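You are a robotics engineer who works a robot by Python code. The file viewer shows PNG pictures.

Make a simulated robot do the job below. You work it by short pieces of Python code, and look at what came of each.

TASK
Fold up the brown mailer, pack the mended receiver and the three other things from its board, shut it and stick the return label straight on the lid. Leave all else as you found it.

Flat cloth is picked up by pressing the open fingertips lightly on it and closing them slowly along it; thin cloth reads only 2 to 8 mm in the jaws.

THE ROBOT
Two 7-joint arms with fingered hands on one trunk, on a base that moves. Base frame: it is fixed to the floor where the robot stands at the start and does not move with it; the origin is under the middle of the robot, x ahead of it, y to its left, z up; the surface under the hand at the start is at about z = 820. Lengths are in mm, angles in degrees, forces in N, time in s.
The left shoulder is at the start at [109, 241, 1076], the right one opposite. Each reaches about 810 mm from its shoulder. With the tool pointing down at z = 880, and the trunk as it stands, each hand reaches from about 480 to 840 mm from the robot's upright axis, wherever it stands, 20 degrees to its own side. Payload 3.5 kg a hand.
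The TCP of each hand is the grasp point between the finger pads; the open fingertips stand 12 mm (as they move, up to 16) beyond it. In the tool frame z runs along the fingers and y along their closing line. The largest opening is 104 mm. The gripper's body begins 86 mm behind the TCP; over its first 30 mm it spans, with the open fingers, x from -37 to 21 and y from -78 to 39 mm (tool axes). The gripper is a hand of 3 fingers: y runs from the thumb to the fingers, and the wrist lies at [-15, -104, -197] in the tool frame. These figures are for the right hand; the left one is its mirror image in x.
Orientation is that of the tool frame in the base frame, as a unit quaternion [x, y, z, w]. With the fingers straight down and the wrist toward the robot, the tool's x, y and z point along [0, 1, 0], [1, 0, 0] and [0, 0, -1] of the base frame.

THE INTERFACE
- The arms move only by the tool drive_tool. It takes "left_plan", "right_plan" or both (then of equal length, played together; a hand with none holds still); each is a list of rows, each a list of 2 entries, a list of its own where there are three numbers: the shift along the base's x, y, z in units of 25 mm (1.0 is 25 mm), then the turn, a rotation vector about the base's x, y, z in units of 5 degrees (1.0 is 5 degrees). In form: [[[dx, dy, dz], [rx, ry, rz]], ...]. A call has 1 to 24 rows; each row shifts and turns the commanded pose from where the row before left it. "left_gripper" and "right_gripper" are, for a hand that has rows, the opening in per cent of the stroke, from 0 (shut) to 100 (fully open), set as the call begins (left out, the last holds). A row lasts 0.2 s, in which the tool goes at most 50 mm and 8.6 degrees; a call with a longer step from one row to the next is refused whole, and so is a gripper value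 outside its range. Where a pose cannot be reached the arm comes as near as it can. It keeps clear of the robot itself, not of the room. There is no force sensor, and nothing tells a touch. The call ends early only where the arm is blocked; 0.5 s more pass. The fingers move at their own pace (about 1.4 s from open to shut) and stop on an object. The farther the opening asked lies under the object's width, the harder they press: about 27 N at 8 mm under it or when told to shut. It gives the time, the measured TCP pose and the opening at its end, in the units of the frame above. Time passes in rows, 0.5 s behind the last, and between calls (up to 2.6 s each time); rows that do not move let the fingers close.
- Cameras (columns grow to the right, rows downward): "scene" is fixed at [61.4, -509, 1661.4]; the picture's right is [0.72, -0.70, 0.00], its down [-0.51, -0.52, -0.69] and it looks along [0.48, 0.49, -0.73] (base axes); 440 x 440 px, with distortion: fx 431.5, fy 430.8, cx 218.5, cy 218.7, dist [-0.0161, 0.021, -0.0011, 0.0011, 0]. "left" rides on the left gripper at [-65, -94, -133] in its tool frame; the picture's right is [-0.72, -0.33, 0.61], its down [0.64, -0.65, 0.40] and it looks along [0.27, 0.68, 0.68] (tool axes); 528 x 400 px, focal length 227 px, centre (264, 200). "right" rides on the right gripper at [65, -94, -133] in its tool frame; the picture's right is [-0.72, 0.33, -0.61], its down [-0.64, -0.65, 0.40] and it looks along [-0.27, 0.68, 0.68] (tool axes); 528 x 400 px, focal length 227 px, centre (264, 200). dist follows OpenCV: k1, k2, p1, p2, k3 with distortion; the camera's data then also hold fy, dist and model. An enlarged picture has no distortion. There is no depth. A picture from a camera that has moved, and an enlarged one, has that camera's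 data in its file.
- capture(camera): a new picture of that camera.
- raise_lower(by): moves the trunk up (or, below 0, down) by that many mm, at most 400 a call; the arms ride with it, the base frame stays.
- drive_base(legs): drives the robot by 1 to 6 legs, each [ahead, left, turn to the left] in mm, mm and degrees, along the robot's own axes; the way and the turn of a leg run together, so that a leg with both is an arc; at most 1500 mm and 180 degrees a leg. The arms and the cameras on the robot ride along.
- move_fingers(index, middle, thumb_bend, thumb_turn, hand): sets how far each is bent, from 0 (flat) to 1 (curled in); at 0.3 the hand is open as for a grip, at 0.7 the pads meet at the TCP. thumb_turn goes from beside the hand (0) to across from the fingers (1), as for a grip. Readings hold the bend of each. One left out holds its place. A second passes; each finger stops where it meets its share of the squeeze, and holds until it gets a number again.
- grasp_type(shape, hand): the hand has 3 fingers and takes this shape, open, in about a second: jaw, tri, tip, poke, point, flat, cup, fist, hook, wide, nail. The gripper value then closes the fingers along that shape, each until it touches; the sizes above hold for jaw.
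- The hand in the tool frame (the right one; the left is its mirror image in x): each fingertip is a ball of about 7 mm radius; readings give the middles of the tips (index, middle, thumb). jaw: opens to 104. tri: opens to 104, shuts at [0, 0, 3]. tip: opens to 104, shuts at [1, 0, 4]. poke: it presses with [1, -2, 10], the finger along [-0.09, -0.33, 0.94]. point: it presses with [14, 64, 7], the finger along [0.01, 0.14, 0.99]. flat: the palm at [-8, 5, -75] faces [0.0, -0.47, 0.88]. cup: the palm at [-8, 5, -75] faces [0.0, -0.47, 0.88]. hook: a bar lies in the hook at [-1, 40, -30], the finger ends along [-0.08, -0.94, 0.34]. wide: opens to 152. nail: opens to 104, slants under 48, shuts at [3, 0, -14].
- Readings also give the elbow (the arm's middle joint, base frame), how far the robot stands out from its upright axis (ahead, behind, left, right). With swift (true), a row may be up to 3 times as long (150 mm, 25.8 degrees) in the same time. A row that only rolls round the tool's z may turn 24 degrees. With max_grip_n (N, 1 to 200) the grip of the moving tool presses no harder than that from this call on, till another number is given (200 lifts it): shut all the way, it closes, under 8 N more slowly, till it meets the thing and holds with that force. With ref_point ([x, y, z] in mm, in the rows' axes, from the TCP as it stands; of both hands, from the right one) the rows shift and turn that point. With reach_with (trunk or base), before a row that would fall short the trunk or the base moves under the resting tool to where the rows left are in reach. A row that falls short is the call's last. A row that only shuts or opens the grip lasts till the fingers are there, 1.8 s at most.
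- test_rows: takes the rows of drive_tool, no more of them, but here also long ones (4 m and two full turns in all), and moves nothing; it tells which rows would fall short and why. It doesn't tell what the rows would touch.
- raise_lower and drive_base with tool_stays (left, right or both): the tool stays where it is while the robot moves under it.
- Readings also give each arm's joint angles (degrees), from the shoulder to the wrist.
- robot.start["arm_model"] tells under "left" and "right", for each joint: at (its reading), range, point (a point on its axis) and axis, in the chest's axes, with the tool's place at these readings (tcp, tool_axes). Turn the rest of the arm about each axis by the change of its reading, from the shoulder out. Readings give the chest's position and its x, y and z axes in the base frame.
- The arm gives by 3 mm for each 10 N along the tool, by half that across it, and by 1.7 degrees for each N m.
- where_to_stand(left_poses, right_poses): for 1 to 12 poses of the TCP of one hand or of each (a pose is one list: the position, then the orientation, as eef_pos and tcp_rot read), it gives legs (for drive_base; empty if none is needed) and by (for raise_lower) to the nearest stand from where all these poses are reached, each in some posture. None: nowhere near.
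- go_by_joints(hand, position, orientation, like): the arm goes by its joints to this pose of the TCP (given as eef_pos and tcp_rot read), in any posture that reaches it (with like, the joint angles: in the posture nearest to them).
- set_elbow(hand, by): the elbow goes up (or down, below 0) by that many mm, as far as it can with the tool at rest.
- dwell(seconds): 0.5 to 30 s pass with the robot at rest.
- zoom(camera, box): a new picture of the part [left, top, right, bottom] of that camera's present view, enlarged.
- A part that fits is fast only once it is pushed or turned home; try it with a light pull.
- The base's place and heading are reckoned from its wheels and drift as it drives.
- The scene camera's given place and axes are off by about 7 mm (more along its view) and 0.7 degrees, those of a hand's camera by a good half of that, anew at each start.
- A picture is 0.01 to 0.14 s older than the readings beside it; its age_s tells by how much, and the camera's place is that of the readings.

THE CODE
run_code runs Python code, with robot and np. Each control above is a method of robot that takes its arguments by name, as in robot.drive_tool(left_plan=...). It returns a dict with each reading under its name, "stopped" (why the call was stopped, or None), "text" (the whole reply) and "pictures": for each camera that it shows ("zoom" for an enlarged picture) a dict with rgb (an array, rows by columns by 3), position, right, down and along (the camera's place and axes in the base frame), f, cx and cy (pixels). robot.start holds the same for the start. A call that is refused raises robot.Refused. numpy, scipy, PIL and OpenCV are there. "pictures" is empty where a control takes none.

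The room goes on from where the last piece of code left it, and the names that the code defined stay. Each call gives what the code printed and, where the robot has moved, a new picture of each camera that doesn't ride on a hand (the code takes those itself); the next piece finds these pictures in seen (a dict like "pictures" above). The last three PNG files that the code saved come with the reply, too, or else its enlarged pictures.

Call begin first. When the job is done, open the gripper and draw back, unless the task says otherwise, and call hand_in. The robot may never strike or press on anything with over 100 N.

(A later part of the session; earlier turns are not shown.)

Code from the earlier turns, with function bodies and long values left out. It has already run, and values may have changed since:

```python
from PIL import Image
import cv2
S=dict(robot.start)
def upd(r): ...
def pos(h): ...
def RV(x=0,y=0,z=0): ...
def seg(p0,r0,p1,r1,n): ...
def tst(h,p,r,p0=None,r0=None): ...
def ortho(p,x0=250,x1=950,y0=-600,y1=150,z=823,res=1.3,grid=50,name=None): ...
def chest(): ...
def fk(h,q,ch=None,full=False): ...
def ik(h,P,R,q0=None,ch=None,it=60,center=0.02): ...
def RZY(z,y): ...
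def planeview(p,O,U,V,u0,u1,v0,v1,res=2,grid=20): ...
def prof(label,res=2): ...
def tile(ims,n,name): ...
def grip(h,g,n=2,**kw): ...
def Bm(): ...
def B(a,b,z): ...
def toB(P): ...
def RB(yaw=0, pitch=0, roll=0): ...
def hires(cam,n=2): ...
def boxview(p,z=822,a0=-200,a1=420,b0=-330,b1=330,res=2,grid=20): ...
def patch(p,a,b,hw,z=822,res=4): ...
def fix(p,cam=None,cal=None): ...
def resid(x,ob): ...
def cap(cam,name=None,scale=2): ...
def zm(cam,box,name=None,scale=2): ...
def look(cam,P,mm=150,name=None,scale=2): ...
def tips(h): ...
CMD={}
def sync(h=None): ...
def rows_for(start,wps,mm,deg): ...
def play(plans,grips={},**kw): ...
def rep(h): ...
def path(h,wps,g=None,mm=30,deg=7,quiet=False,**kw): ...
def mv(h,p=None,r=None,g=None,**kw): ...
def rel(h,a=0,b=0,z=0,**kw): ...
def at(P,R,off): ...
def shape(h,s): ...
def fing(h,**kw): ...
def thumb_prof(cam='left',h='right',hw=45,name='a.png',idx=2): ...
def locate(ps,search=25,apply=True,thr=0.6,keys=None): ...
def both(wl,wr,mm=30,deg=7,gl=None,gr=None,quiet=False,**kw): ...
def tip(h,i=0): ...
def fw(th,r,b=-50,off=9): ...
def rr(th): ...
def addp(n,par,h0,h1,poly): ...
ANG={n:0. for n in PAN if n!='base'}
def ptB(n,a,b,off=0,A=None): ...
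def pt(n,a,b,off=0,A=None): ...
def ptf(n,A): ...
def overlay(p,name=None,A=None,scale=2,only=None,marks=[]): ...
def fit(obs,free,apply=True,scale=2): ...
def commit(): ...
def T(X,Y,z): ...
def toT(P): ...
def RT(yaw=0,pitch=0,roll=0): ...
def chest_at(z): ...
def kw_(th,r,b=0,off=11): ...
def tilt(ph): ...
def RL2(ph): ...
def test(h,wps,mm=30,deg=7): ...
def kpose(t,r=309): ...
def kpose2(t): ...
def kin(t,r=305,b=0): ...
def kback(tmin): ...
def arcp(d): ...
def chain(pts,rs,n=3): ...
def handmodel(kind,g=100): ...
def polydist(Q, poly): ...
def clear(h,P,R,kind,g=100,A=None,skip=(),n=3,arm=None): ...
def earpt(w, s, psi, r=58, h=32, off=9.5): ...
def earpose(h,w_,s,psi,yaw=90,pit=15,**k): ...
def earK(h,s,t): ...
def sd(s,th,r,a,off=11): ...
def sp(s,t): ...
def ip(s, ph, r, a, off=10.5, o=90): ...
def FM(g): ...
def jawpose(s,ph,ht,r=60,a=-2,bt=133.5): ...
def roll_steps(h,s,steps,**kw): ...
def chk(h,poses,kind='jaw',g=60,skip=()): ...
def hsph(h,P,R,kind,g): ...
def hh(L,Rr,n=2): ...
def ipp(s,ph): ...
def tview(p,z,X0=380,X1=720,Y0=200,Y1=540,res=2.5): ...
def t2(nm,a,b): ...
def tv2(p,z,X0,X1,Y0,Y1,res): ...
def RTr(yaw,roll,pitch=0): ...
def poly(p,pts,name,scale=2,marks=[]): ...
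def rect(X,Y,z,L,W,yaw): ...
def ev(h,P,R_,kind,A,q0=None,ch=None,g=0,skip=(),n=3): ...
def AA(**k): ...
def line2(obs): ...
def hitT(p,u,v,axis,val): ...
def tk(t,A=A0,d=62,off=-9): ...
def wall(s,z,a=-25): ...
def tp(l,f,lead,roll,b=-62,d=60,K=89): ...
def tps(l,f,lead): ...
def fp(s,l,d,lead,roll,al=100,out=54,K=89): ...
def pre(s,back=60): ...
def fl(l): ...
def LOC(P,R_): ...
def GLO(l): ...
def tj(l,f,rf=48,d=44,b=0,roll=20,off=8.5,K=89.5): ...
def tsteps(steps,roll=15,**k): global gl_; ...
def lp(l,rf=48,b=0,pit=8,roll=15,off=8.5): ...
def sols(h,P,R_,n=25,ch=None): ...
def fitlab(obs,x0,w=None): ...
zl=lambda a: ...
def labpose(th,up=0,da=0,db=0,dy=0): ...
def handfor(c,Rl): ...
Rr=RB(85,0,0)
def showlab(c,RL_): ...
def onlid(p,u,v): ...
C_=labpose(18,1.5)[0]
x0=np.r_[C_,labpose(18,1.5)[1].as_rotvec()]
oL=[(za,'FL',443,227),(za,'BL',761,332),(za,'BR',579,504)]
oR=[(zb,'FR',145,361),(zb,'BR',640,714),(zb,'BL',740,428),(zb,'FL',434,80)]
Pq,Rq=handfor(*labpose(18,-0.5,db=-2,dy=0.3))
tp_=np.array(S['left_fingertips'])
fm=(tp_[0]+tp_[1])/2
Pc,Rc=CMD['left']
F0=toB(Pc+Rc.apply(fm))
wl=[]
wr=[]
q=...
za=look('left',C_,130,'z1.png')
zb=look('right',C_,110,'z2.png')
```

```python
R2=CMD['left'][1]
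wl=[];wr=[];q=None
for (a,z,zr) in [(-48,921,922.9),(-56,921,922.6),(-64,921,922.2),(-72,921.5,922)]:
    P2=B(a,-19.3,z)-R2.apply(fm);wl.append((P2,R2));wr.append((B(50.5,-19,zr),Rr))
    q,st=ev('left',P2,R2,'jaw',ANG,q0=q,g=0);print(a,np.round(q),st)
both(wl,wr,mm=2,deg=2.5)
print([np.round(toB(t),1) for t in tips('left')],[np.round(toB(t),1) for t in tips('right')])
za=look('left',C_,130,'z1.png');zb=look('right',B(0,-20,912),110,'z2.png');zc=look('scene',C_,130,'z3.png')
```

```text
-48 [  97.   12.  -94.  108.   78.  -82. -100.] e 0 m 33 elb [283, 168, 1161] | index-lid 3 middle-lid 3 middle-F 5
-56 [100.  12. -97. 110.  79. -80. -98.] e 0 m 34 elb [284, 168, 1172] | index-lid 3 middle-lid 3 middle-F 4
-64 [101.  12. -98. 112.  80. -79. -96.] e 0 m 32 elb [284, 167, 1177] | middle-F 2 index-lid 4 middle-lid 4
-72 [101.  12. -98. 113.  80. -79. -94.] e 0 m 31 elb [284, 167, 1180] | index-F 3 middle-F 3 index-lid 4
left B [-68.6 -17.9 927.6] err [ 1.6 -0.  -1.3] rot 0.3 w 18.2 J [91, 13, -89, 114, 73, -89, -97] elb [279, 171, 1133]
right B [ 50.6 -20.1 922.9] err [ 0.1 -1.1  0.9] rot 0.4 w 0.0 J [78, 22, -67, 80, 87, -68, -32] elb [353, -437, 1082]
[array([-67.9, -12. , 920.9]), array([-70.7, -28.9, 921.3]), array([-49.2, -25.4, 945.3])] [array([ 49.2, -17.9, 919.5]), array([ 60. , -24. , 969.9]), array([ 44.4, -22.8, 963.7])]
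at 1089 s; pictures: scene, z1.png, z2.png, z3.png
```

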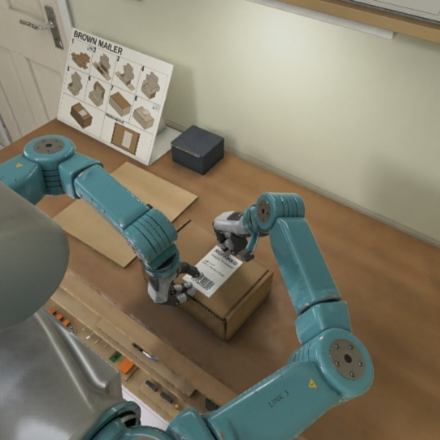

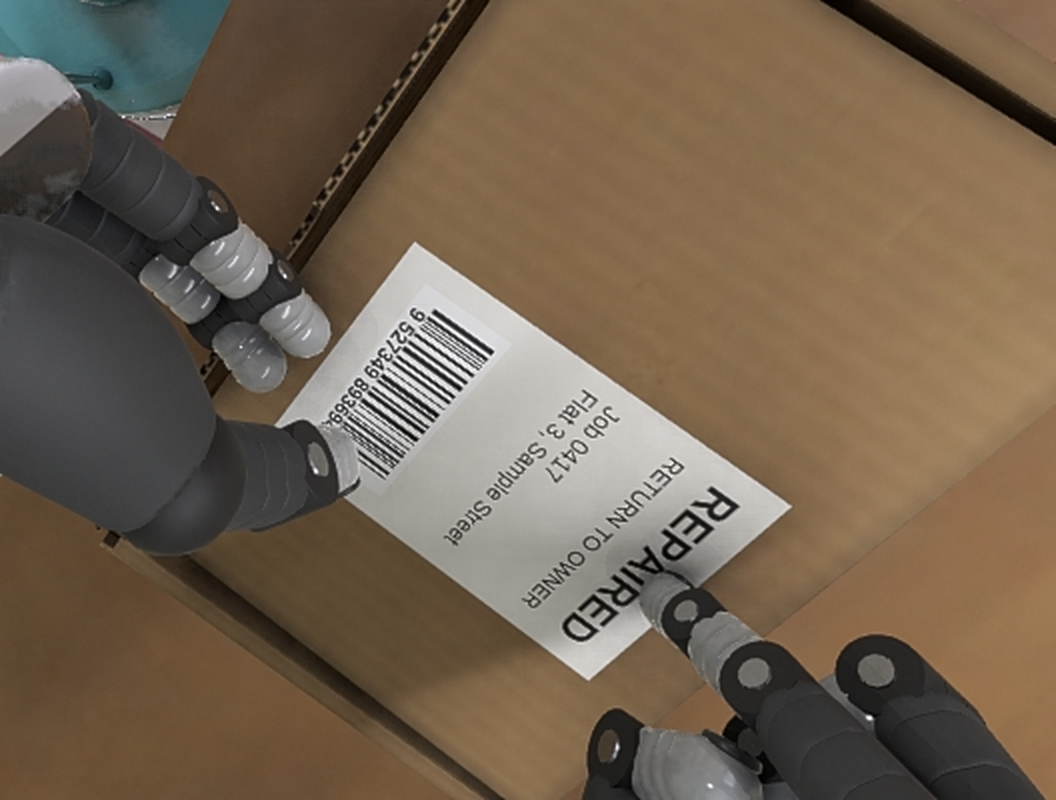

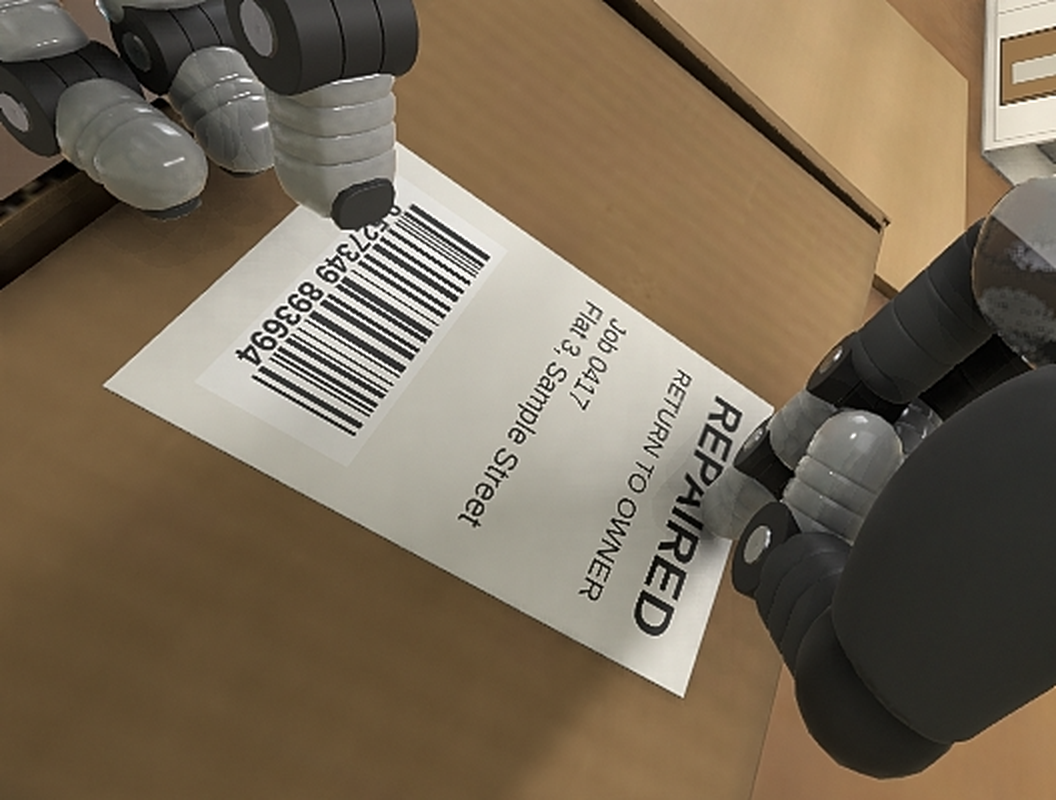

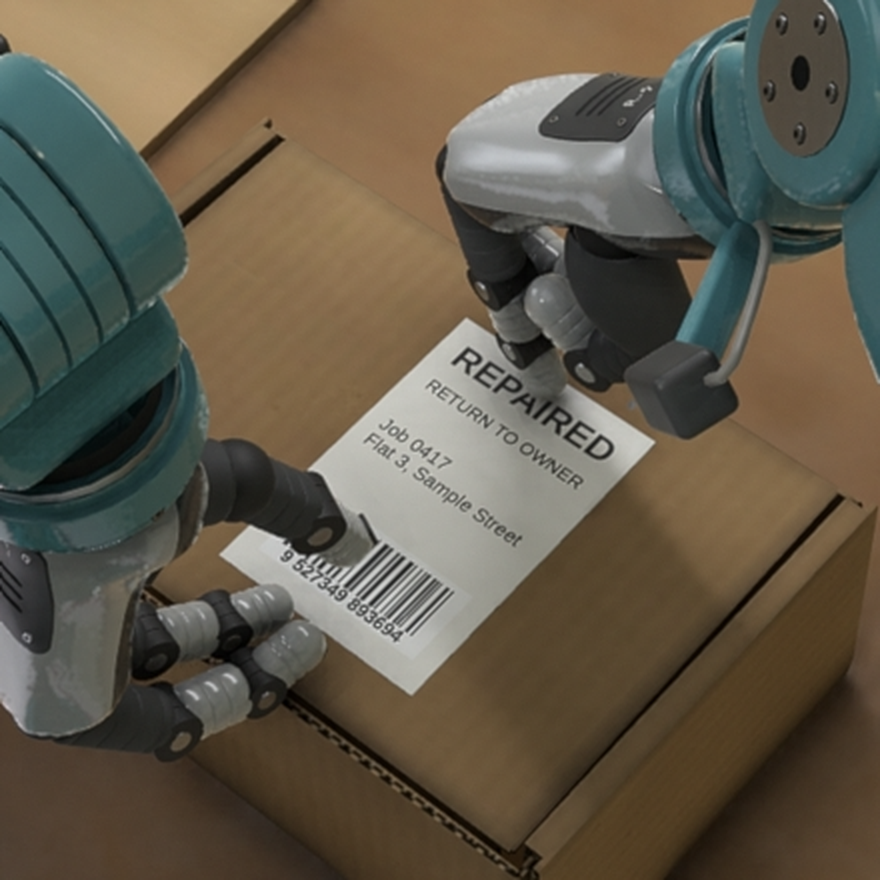

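```python
def ang(d): return round(float(np.degrees(np.arctan2(d[1],d[0]))),2)
Ls={k:onlid(zc,*v) for k,v in dict(BL=(467,318),BR=(654,440),FR=(412,695),FL=(219,556)).items()}
Ds={k:onlid(zc,*v) for k,v in dict(BL=(284,138),BR=(838,495),FR=(526,852)).items()}
print(Ls,Ds);print('label',ang(Ls['BL']-Ls['FL']),ang(Ls['BR']-Ls['FR']),ang(Ls['BL']-Ls['BR'])-90,ang(Ls['FL']-Ls['FR'])-90,'lid',ang(Ds['BR']-Ds['FR']),ang(Ds['BL']-Ds['BR'])-90)
Pl,Rl=CMD['left']
wl=[(Pl+Bm().apply([0,0,25]),Rl),(Pl+Bm().apply([5,90,70]),Rl)]
if test('left',wl): path('left',wl,None,mm=15)
za=look('left',B(0,-20,912),150,'z1.png')
```

```text
{'BL': array([ 56.4,  16.3, 911.6]), 'BR': array([ 56. , -58.5, 911.6]), 'FR': array([-58.6, -59.4, 907.9]), 'FL': array([-58.7,  16.2, 907.9])} {'BL': array([ 76.4, 112.5, 912.2]), 'BR': array([  74.7, -113.9,  912.2]), 'FR': array([ -76.6, -116.3,  907.3])}
label 0.05 0.45 -0.3100000000000023 0.0799999999999983 lid 0.91 -0.4300000000000068
every row is in reach
left B [-65.1  73.4 998.2] err [ 0.1  1.3 -0.7] rot 0.4 w 18.3 J [98, 30, -81, 124, 85, -93, -104] elb [244, 254, 1172]
at 1091 s; pictures: scene, z1.png
```

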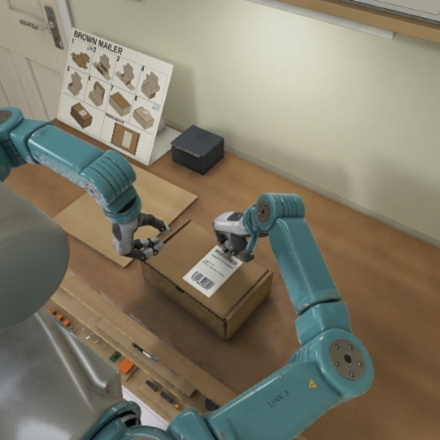

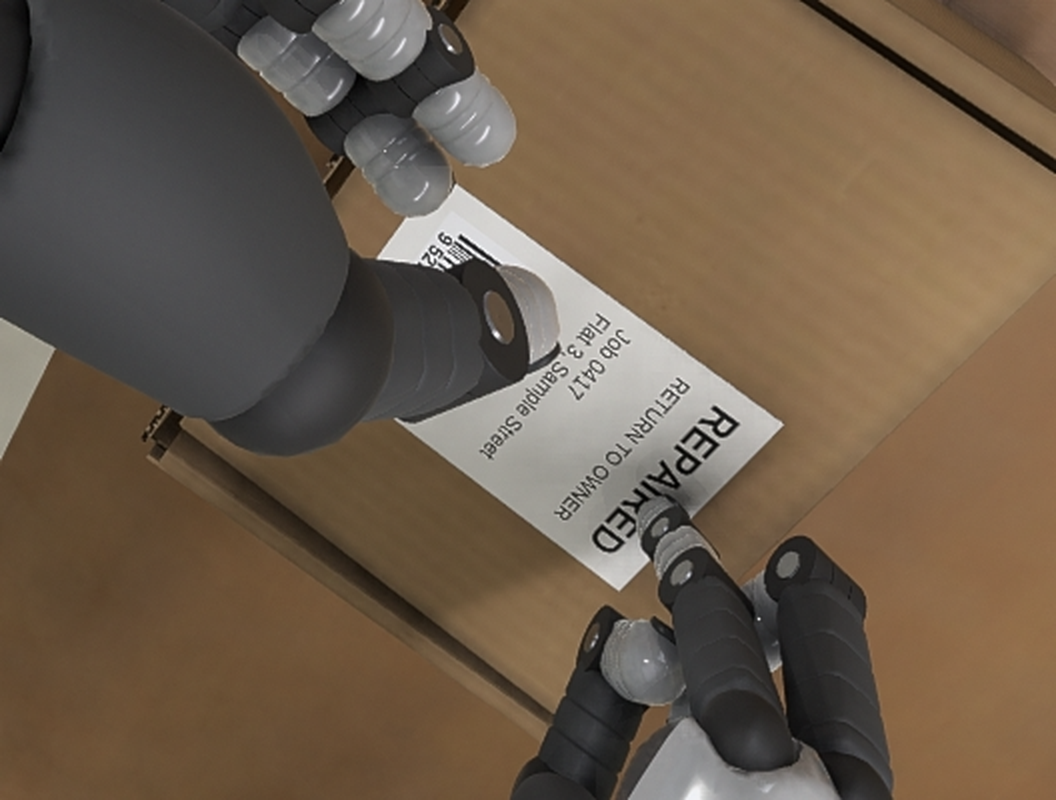

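```python
Pl,Rl=CMD['left']
wl=[(Pl+Bm().apply([40,110,20]),Rl)]
if test('left',wl): path('left',wl,None,mm=25)
Rr2=RB(70,0,0)
mv('right',B(50.5,-19,934),Rr,mm=6)
mv('right',B(1.5,-20,930),Rr2,mm=15)
for z in [921,919,917,915.5]:
    mv('right',B(1.5,-20,z),Rr2,mm=3);print('  tip',np.round(toB(tips('right')[0]),1),S['right_bend'])
upd(robot.dwell(seconds=1.5));rep('right')
zc=look('scene',B(0,0,900),170,'z3.png');za=look('left',B(0,0,900),170,'z1.png')
```

```text
every row is in reach
left B [ -25.5  183.9 1018.6] err [-0.3  1.8 -0.3] rot 0.4 w 18.3 J [98, 49, -76, 121, 89, -94, -126] elb [175, 326, 1175]
right B [ 49.7 -20.2 933.1] err [-0.8 -1.2 -0.9] rot 0.3 w 0.0 J [79, 22, -67, 80, 88, -69, -31] elb [355, -437, 1084]
right B [  0.6 -21.4 928.3] err [-0.9 -1.4 -1.7] rot 0.3 w 0.0 J [76, 29, -69, 102, 72, -66, 0] elb [344, -472, 1074]
right B [  1.9 -21.8 919.9] err [ 0.4 -1.8 -1.1] rot 0.3 w 0.0 J [76, 30, -71, 102, 72, -64, 0] elb [339, -475, 1070]
  tip [  0.  -22.4 917. ] [0.71, 0.93, 1.0, 1.0]
right B [  0.5 -21.3 919.1] err [-1.  -1.3  0.1] rot 0.3 w 0.0 J [76, 30, -71, 102, 72, -64, 0] elb [343, -475, 1071]
  tip [ -1.4 -21.9 916.2] [0.71, 0.93, 1.0, 1.0]
right B [  0.4 -21.2 919.2] err [-1.1 -1.2  2.2] rot 0.3 w 0.0 J [76, 30, -71, 102, 72, -64, 0] elb [343, -475, 1071]
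  tip [ -1.5 -21.8 916.3] [0.71, 0.93, 1.0, 1.0]
right B [  1.1 -19.9 919.2] err [-0.4  0.1  3.7] rot 0.5 w 0.0 J [76, 30, -71, 102, 71, -64, 0] elb [341, -474, 1073]
  tip [ -0.8 -20.4 916.3] [0.71, 0.93, 1.0, 1.0]
right B [  0.9 -20.2 919.4] err [-0.6 -0.2  3.9] rot 0.4 w 0.0 J [76, 30, -71, 102, 72, -64, 0] elb [341, -478, 1074]
at 1099 s; pictures: scene, z3.png, z1.png
```

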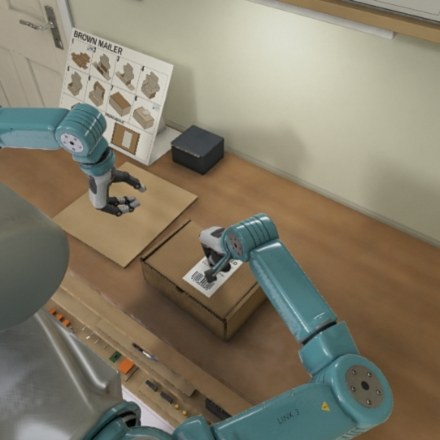

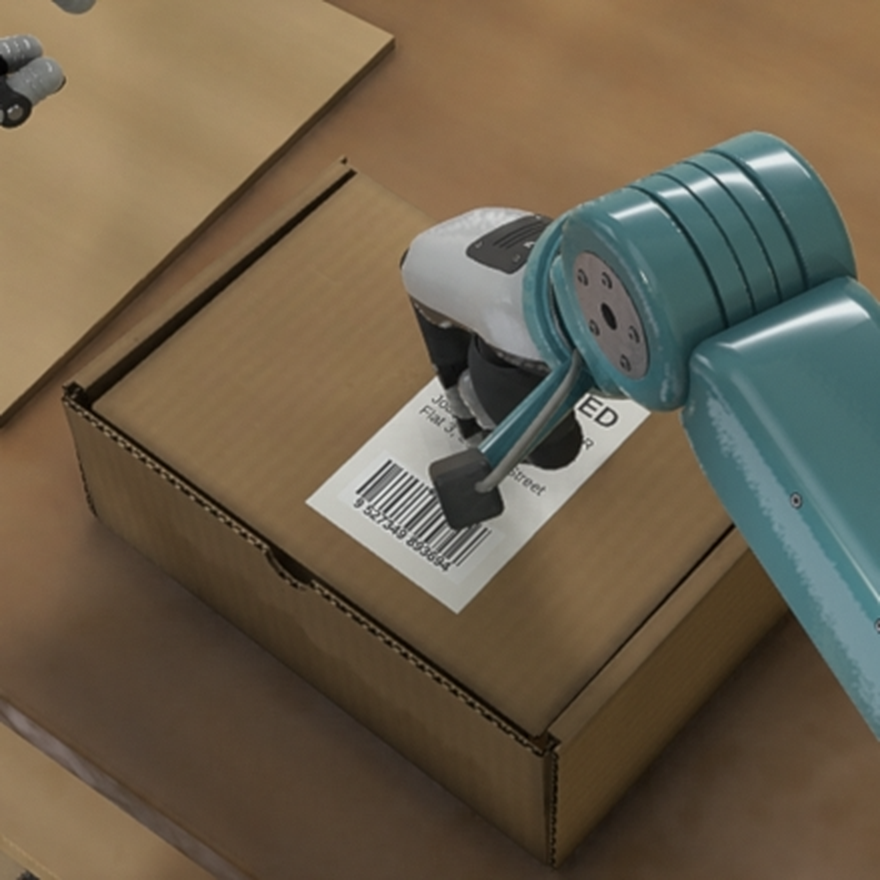

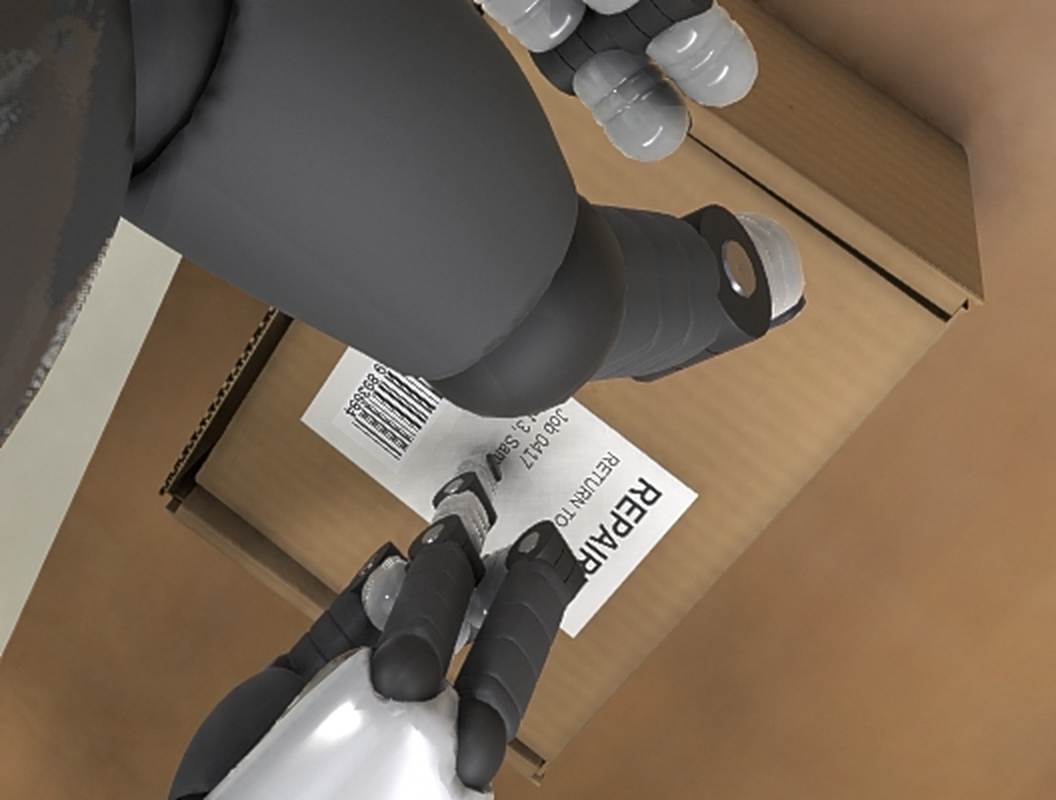

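```python
zt=lambda a:919.3+0.042*a
cur=(0,-20)
for a,b in [(0,7),(45,7),(45,-20),(45,-47),(0,-47),(-45,-47),(-45,-20),(-45,7),(-22,-20),(22,-20)]:
    path('right',[(B(cur[0]+2.3,cur[1]+.5,zt(cur[0])+10),Rr2),(B(a+2.3,b+.5,zt(a)+9),Rr2)],None,mm=14,quiet=True)
    mv('right',B(a+2.3,b+.5,zt(a)-2.6),Rr2,mm=3.5,quiet=True)
    upd(robot.dwell(seconds=1.0))
    print((a,b),'tip',np.round(toB(tips('right')[0]),1),'give %.1f'%(pos('right')[2]-CMD['right'][0][2]));cur=(a,b)
mv('right',B(cur[0]+2,cur[1],945),Rr2,mm=8)
zc=look('scene',B(0,0,900),170,'z3.png');za=look('left',B(0,0,900),170,'z1.png');zb=look('right',B(0,-20,910),120,'z2.png')
```

```text
(0, 7) tip [  1.1   7.9 915.7] give 2.4
(45, 7) tip [ 46.1   7.  916.3] give 1.1
(45, -20) tip [ 44.5 -19.7 918. ] give 2.2
(45, -47) tip [ 44.9 -46.2 919.4] give 3.0
(0, -47) tip [  0.6 -46.6 915.9] give 2.2
(-45, -47) tip [-45.7 -46.6 914.1] give 2.4
(-45, -20) tip [-44.7 -18.7 913.2] give 2.0
(-45, 7) tip [-46.7   7.5 914.4] give 2.3
(-22, -20) tip [-22.5 -20.1 914.2] give 1.8
(22, -20) tip [ 21.8 -20.4 918.1] give 2.4
right B [ 22.9 -21.6 943.5] err [-1.1 -1.6 -1.5] rot 0.2 w 0.0 J [78, 28, -68, 97, 75, -66, -4] elb [348, -463, 1084]
at 1134 s; pictures: scene, z3.png, z1.png, z2.png
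```

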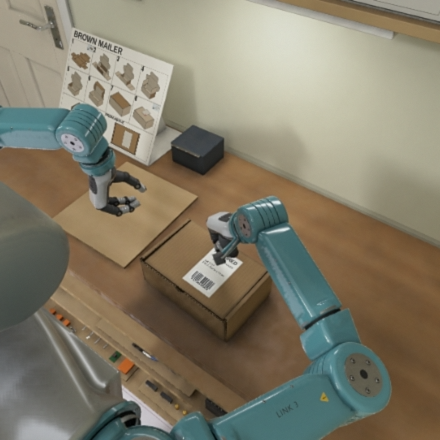

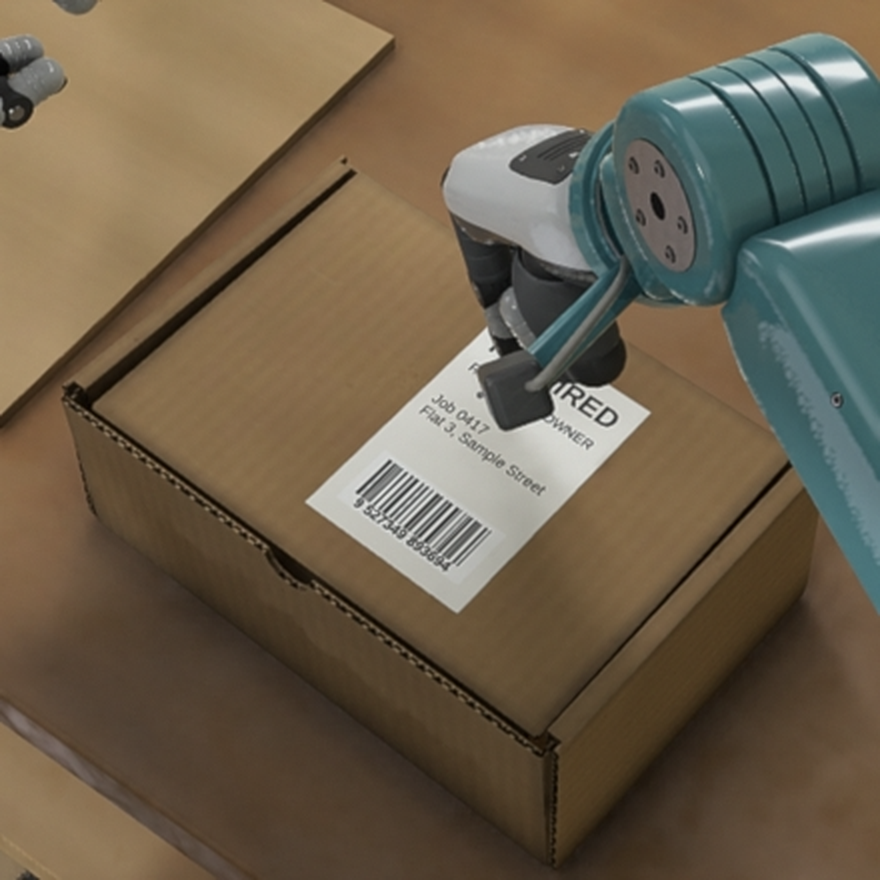

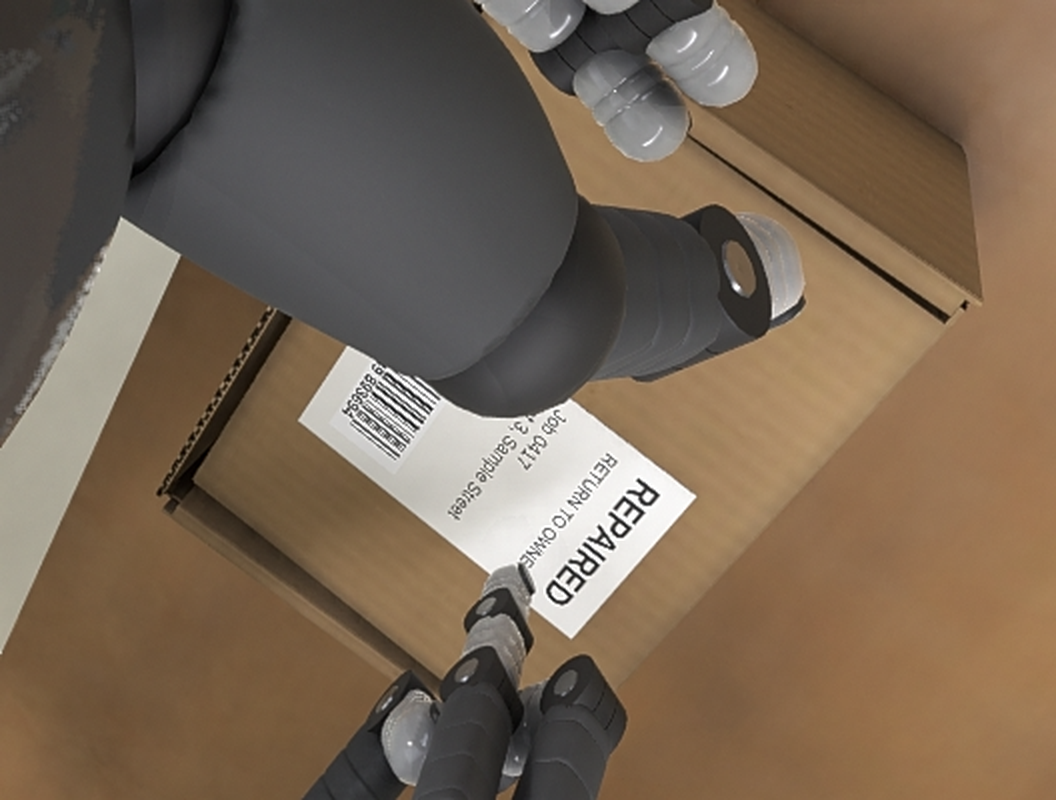

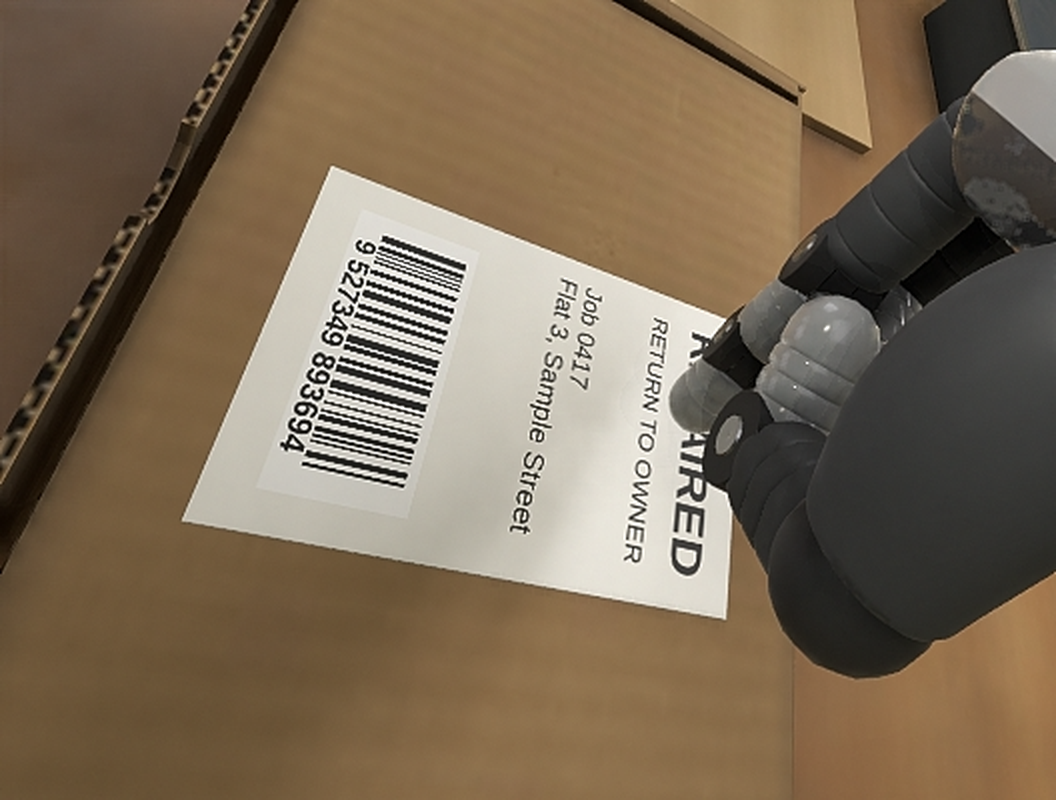

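```python
s0=zm('scene',[175,235,255,315])
mv('right',B(2.3,-20,930),Rr2,mm=10,quiet=True)
mv('right',B(2.3,-20,919.3),Rr2,mm=3)
mv('right',B(2.3,-12,919.3),Rr2,mm=1.5)
print(np.round(toB(tips('right')[0]),1),S['right_bend'])
mv('right',B(2.3,-13,930),Rr2,mm=4,quiet=True)
mv('right',B(24,-20,945),Rr2,mm=10,quiet=True)
s1=zm('scene',[175,235,255,315])
im=np.hstack([s0['rgb'],s1['rgb'],np.clip(128+3*(s1['rgb'].astype(int)-s0['rgb'].astype(int)),0,255)]).astype(np.uint8)
Image.fromarray(im).save('d.png')
```

```text
right B [  1.4 -20.6 919.7] err [-0.9 -0.6  0.4] rot 0.2 w 0.0 J [75, 29, -70, 102, 71, -64, 0] elb [337, -474, 1071]
right B [  1.  -13.9 918. ] err [-1.3 -1.9 -1.3] rot 0.2 w 0.0 J [75, 28, -70, 101, 70, -65, 0] elb [341, -470, 1069]
[ -1.3 -15.2 915.8] [0.71, 0.93, 1.0, 1.0]
at 1140 s; pictures: scene, d.png
```

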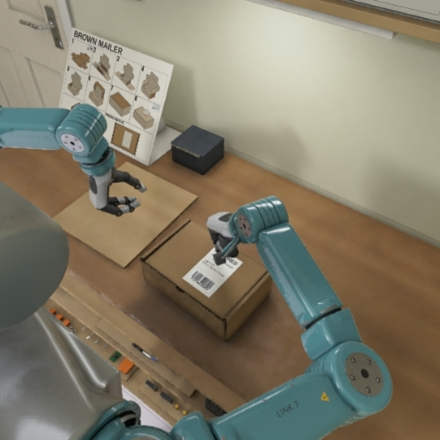

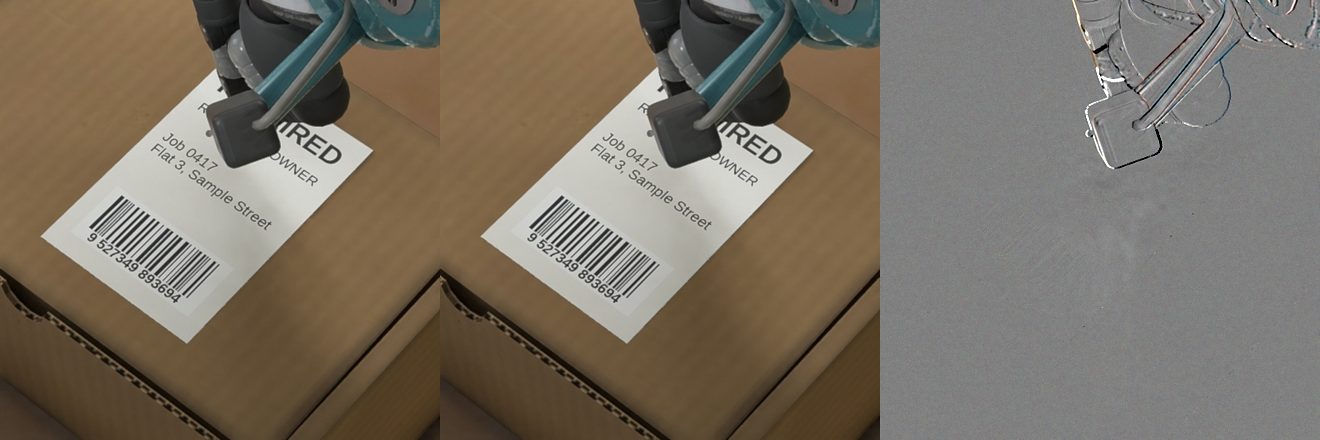

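```python
wr=[(B(24,-30,1010),Rr2),(B(10,-200,1080),RB(55,0,0))]
if test('right',wr): path('right',wr,None,mm=25)
Pl,Rl=CMD['left']
wl=[(Pl+Bm().apply([30,90,50]),Rl)]
if test('left',wl): path('left',wl,None,mm=25)
shape('right','jaw');grip('right',100,n=2,max_grip_n=200);shape('left','jaw');grip('left',100,n=2,max_grip_n=200)
upd(robot.dwell(seconds=10))
zc=look('scene',B(0,0,880),175,'z3.png');zb=look('right',B(0,0,900),190,'z2.png')
sc=hires('scene',2);Image.fromarray(sc['rgb']).save('all.png')
```

```text
every row is in reach
right B [   9.8 -200.8 1079.4] err [-0.2 -0.8 -0.6] rot 0.2 w 0.0 J [87, 55, -54, 110, 92, -80, 1] elb [292, -595, 1149]
every row is in reach
left B [   4.3  274.2 1068.2] err [-0.5  2.1 -0.7] rot 0.4 w 18.3 J [101, 58, -73, 109, 94, -99, -146] elb [136, 351, 1192]
at 1159 s; pictures: scene, z3.png, z2.png, all.png
```

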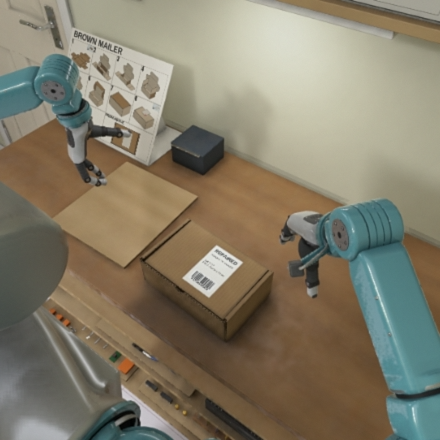

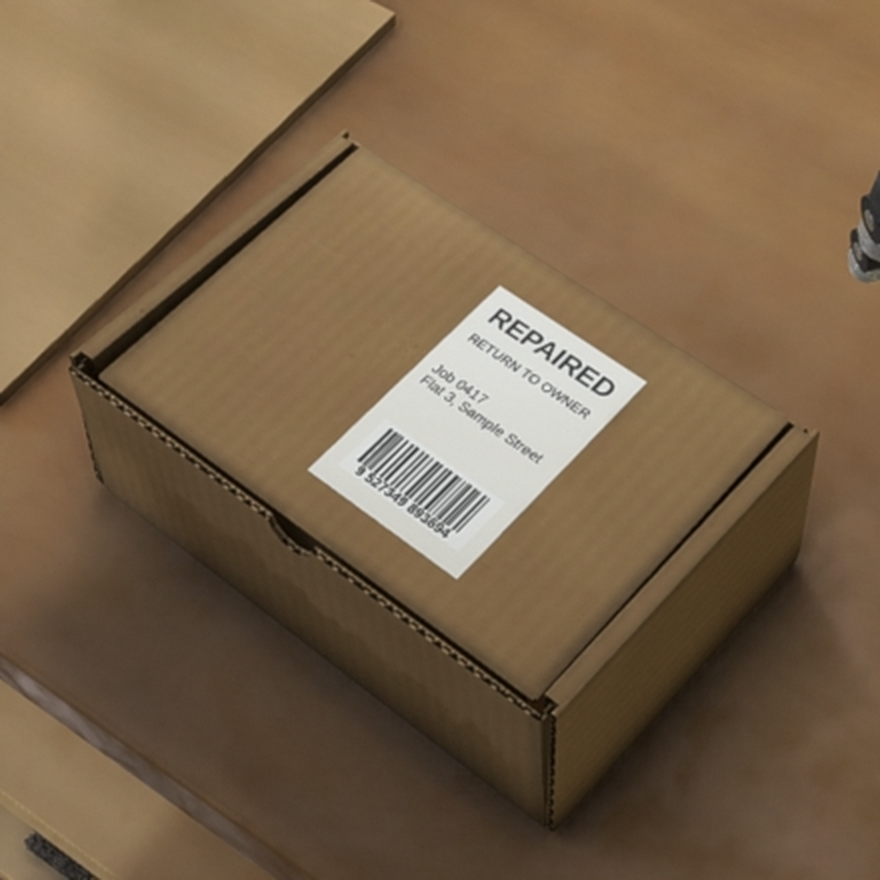

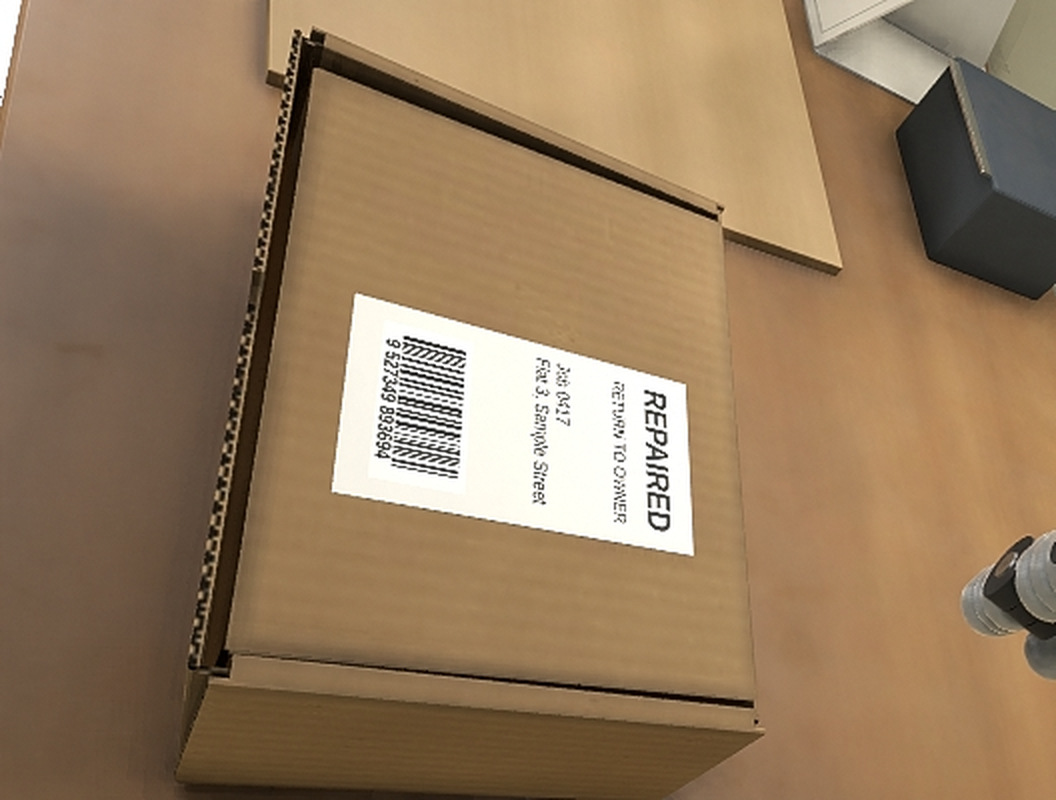

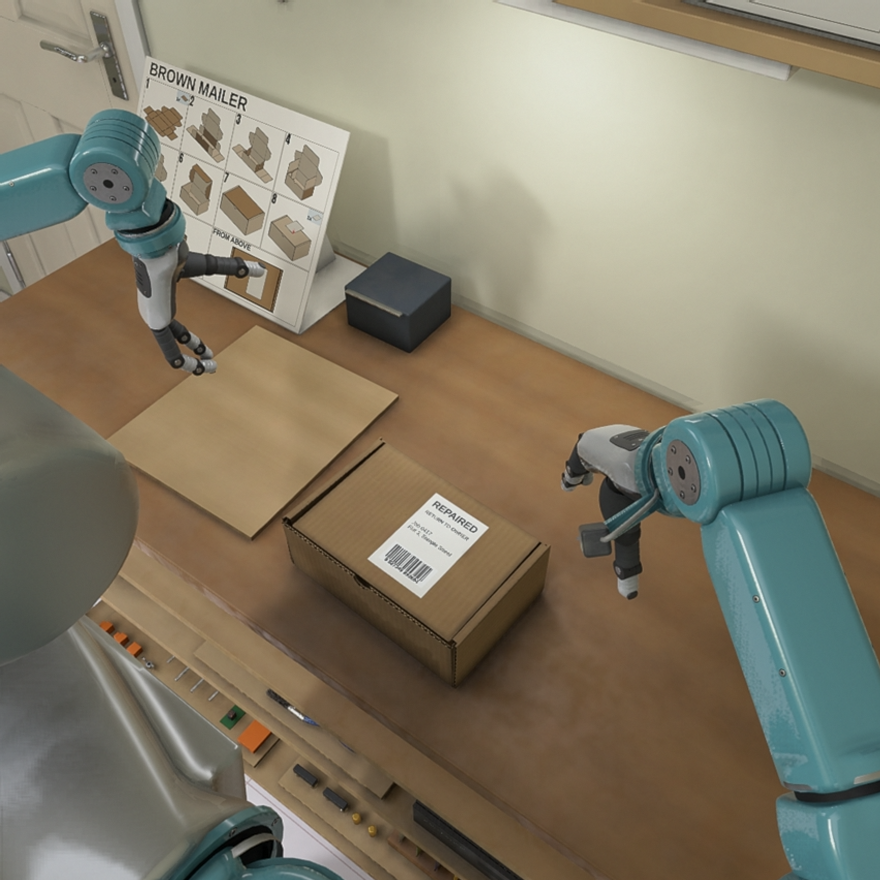

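```python
a0=robot.start['pictures']['scene']['rgb'];a1=cap('scene')['rgb']
im=np.hstack([a0,a1]).astype(np.uint8);Image.fromarray(cv2.resize(im,None,fx=1.8,fy=1.8,interpolation=cv2.INTER_CUBIC)).save('cmp.png')
H=cv2.getPerspectiveTransform(np.float32([(314,68),(720,220),(754,701),(228,650)]),np.float32([(-77,112),(77,112),(77,-112),(-77,-112)]))
L=cv2.perspectiveTransform(np.float32([[(356,293),(686,384),(694,555),(332,491)]]),H)[0];print(np.round(L,1).tolist(),L.mean(0),ang(L[1]-L[0]),ang(L[2]-L[3]),ang(L[0]-L[3])-90,ang(L[1]-L[2])-90)
```

```text
[[-56.70000076293945, 18.299999237060547], [57.400001525878906, 18.0], [57.20000076293945, -57.70000076293945], [-57.20000076293945, -57.70000076293945]] [  0.2 -19.8] -0.14 0.02 -0.4000000000000057 -0.12000000000000455
at 1161 s; pictures: cmp.png
```

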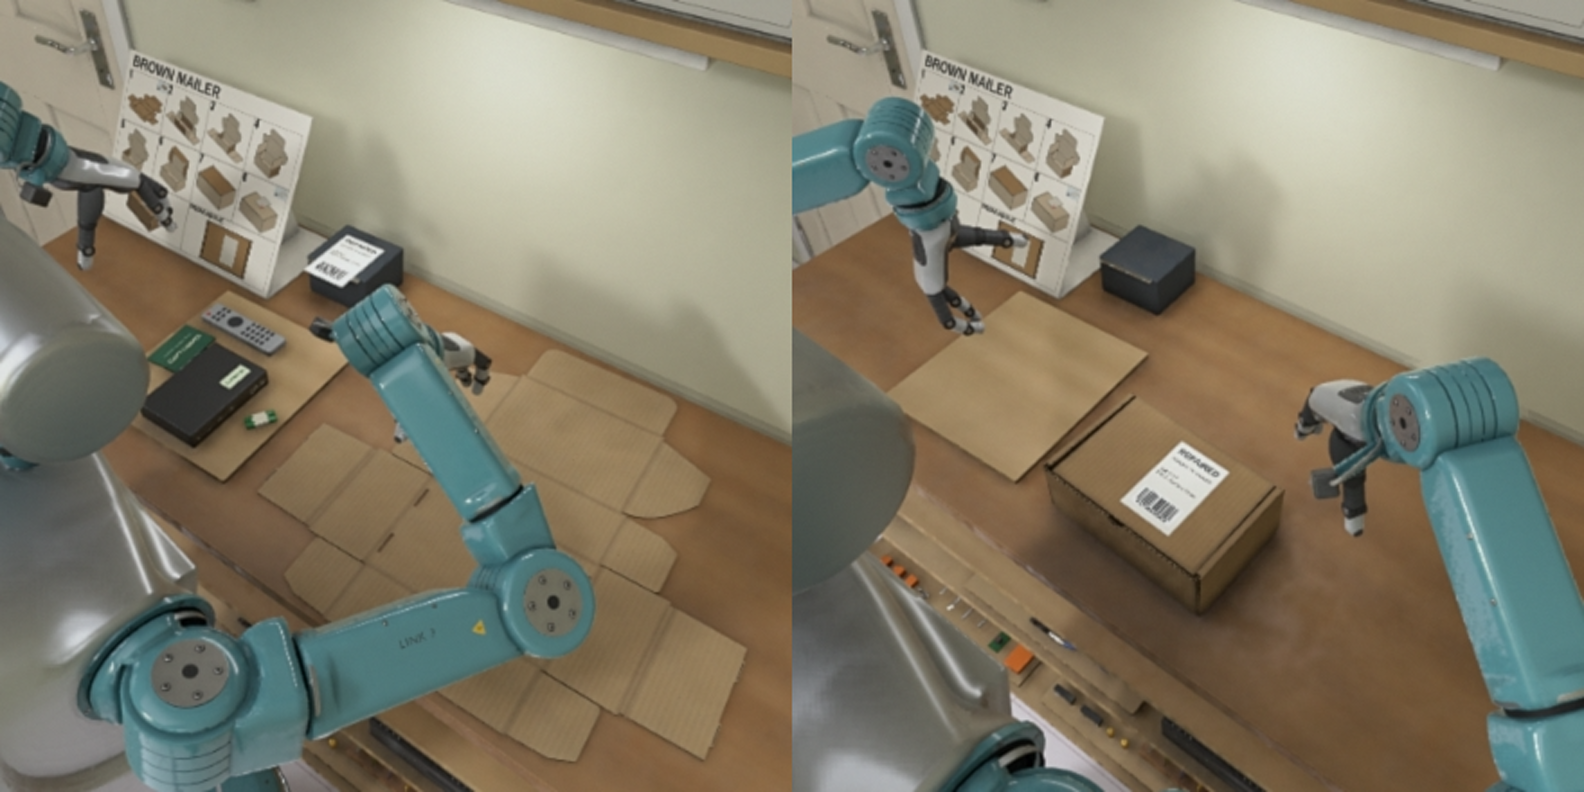

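Request:
hand_in()

```text
Handed in.
```

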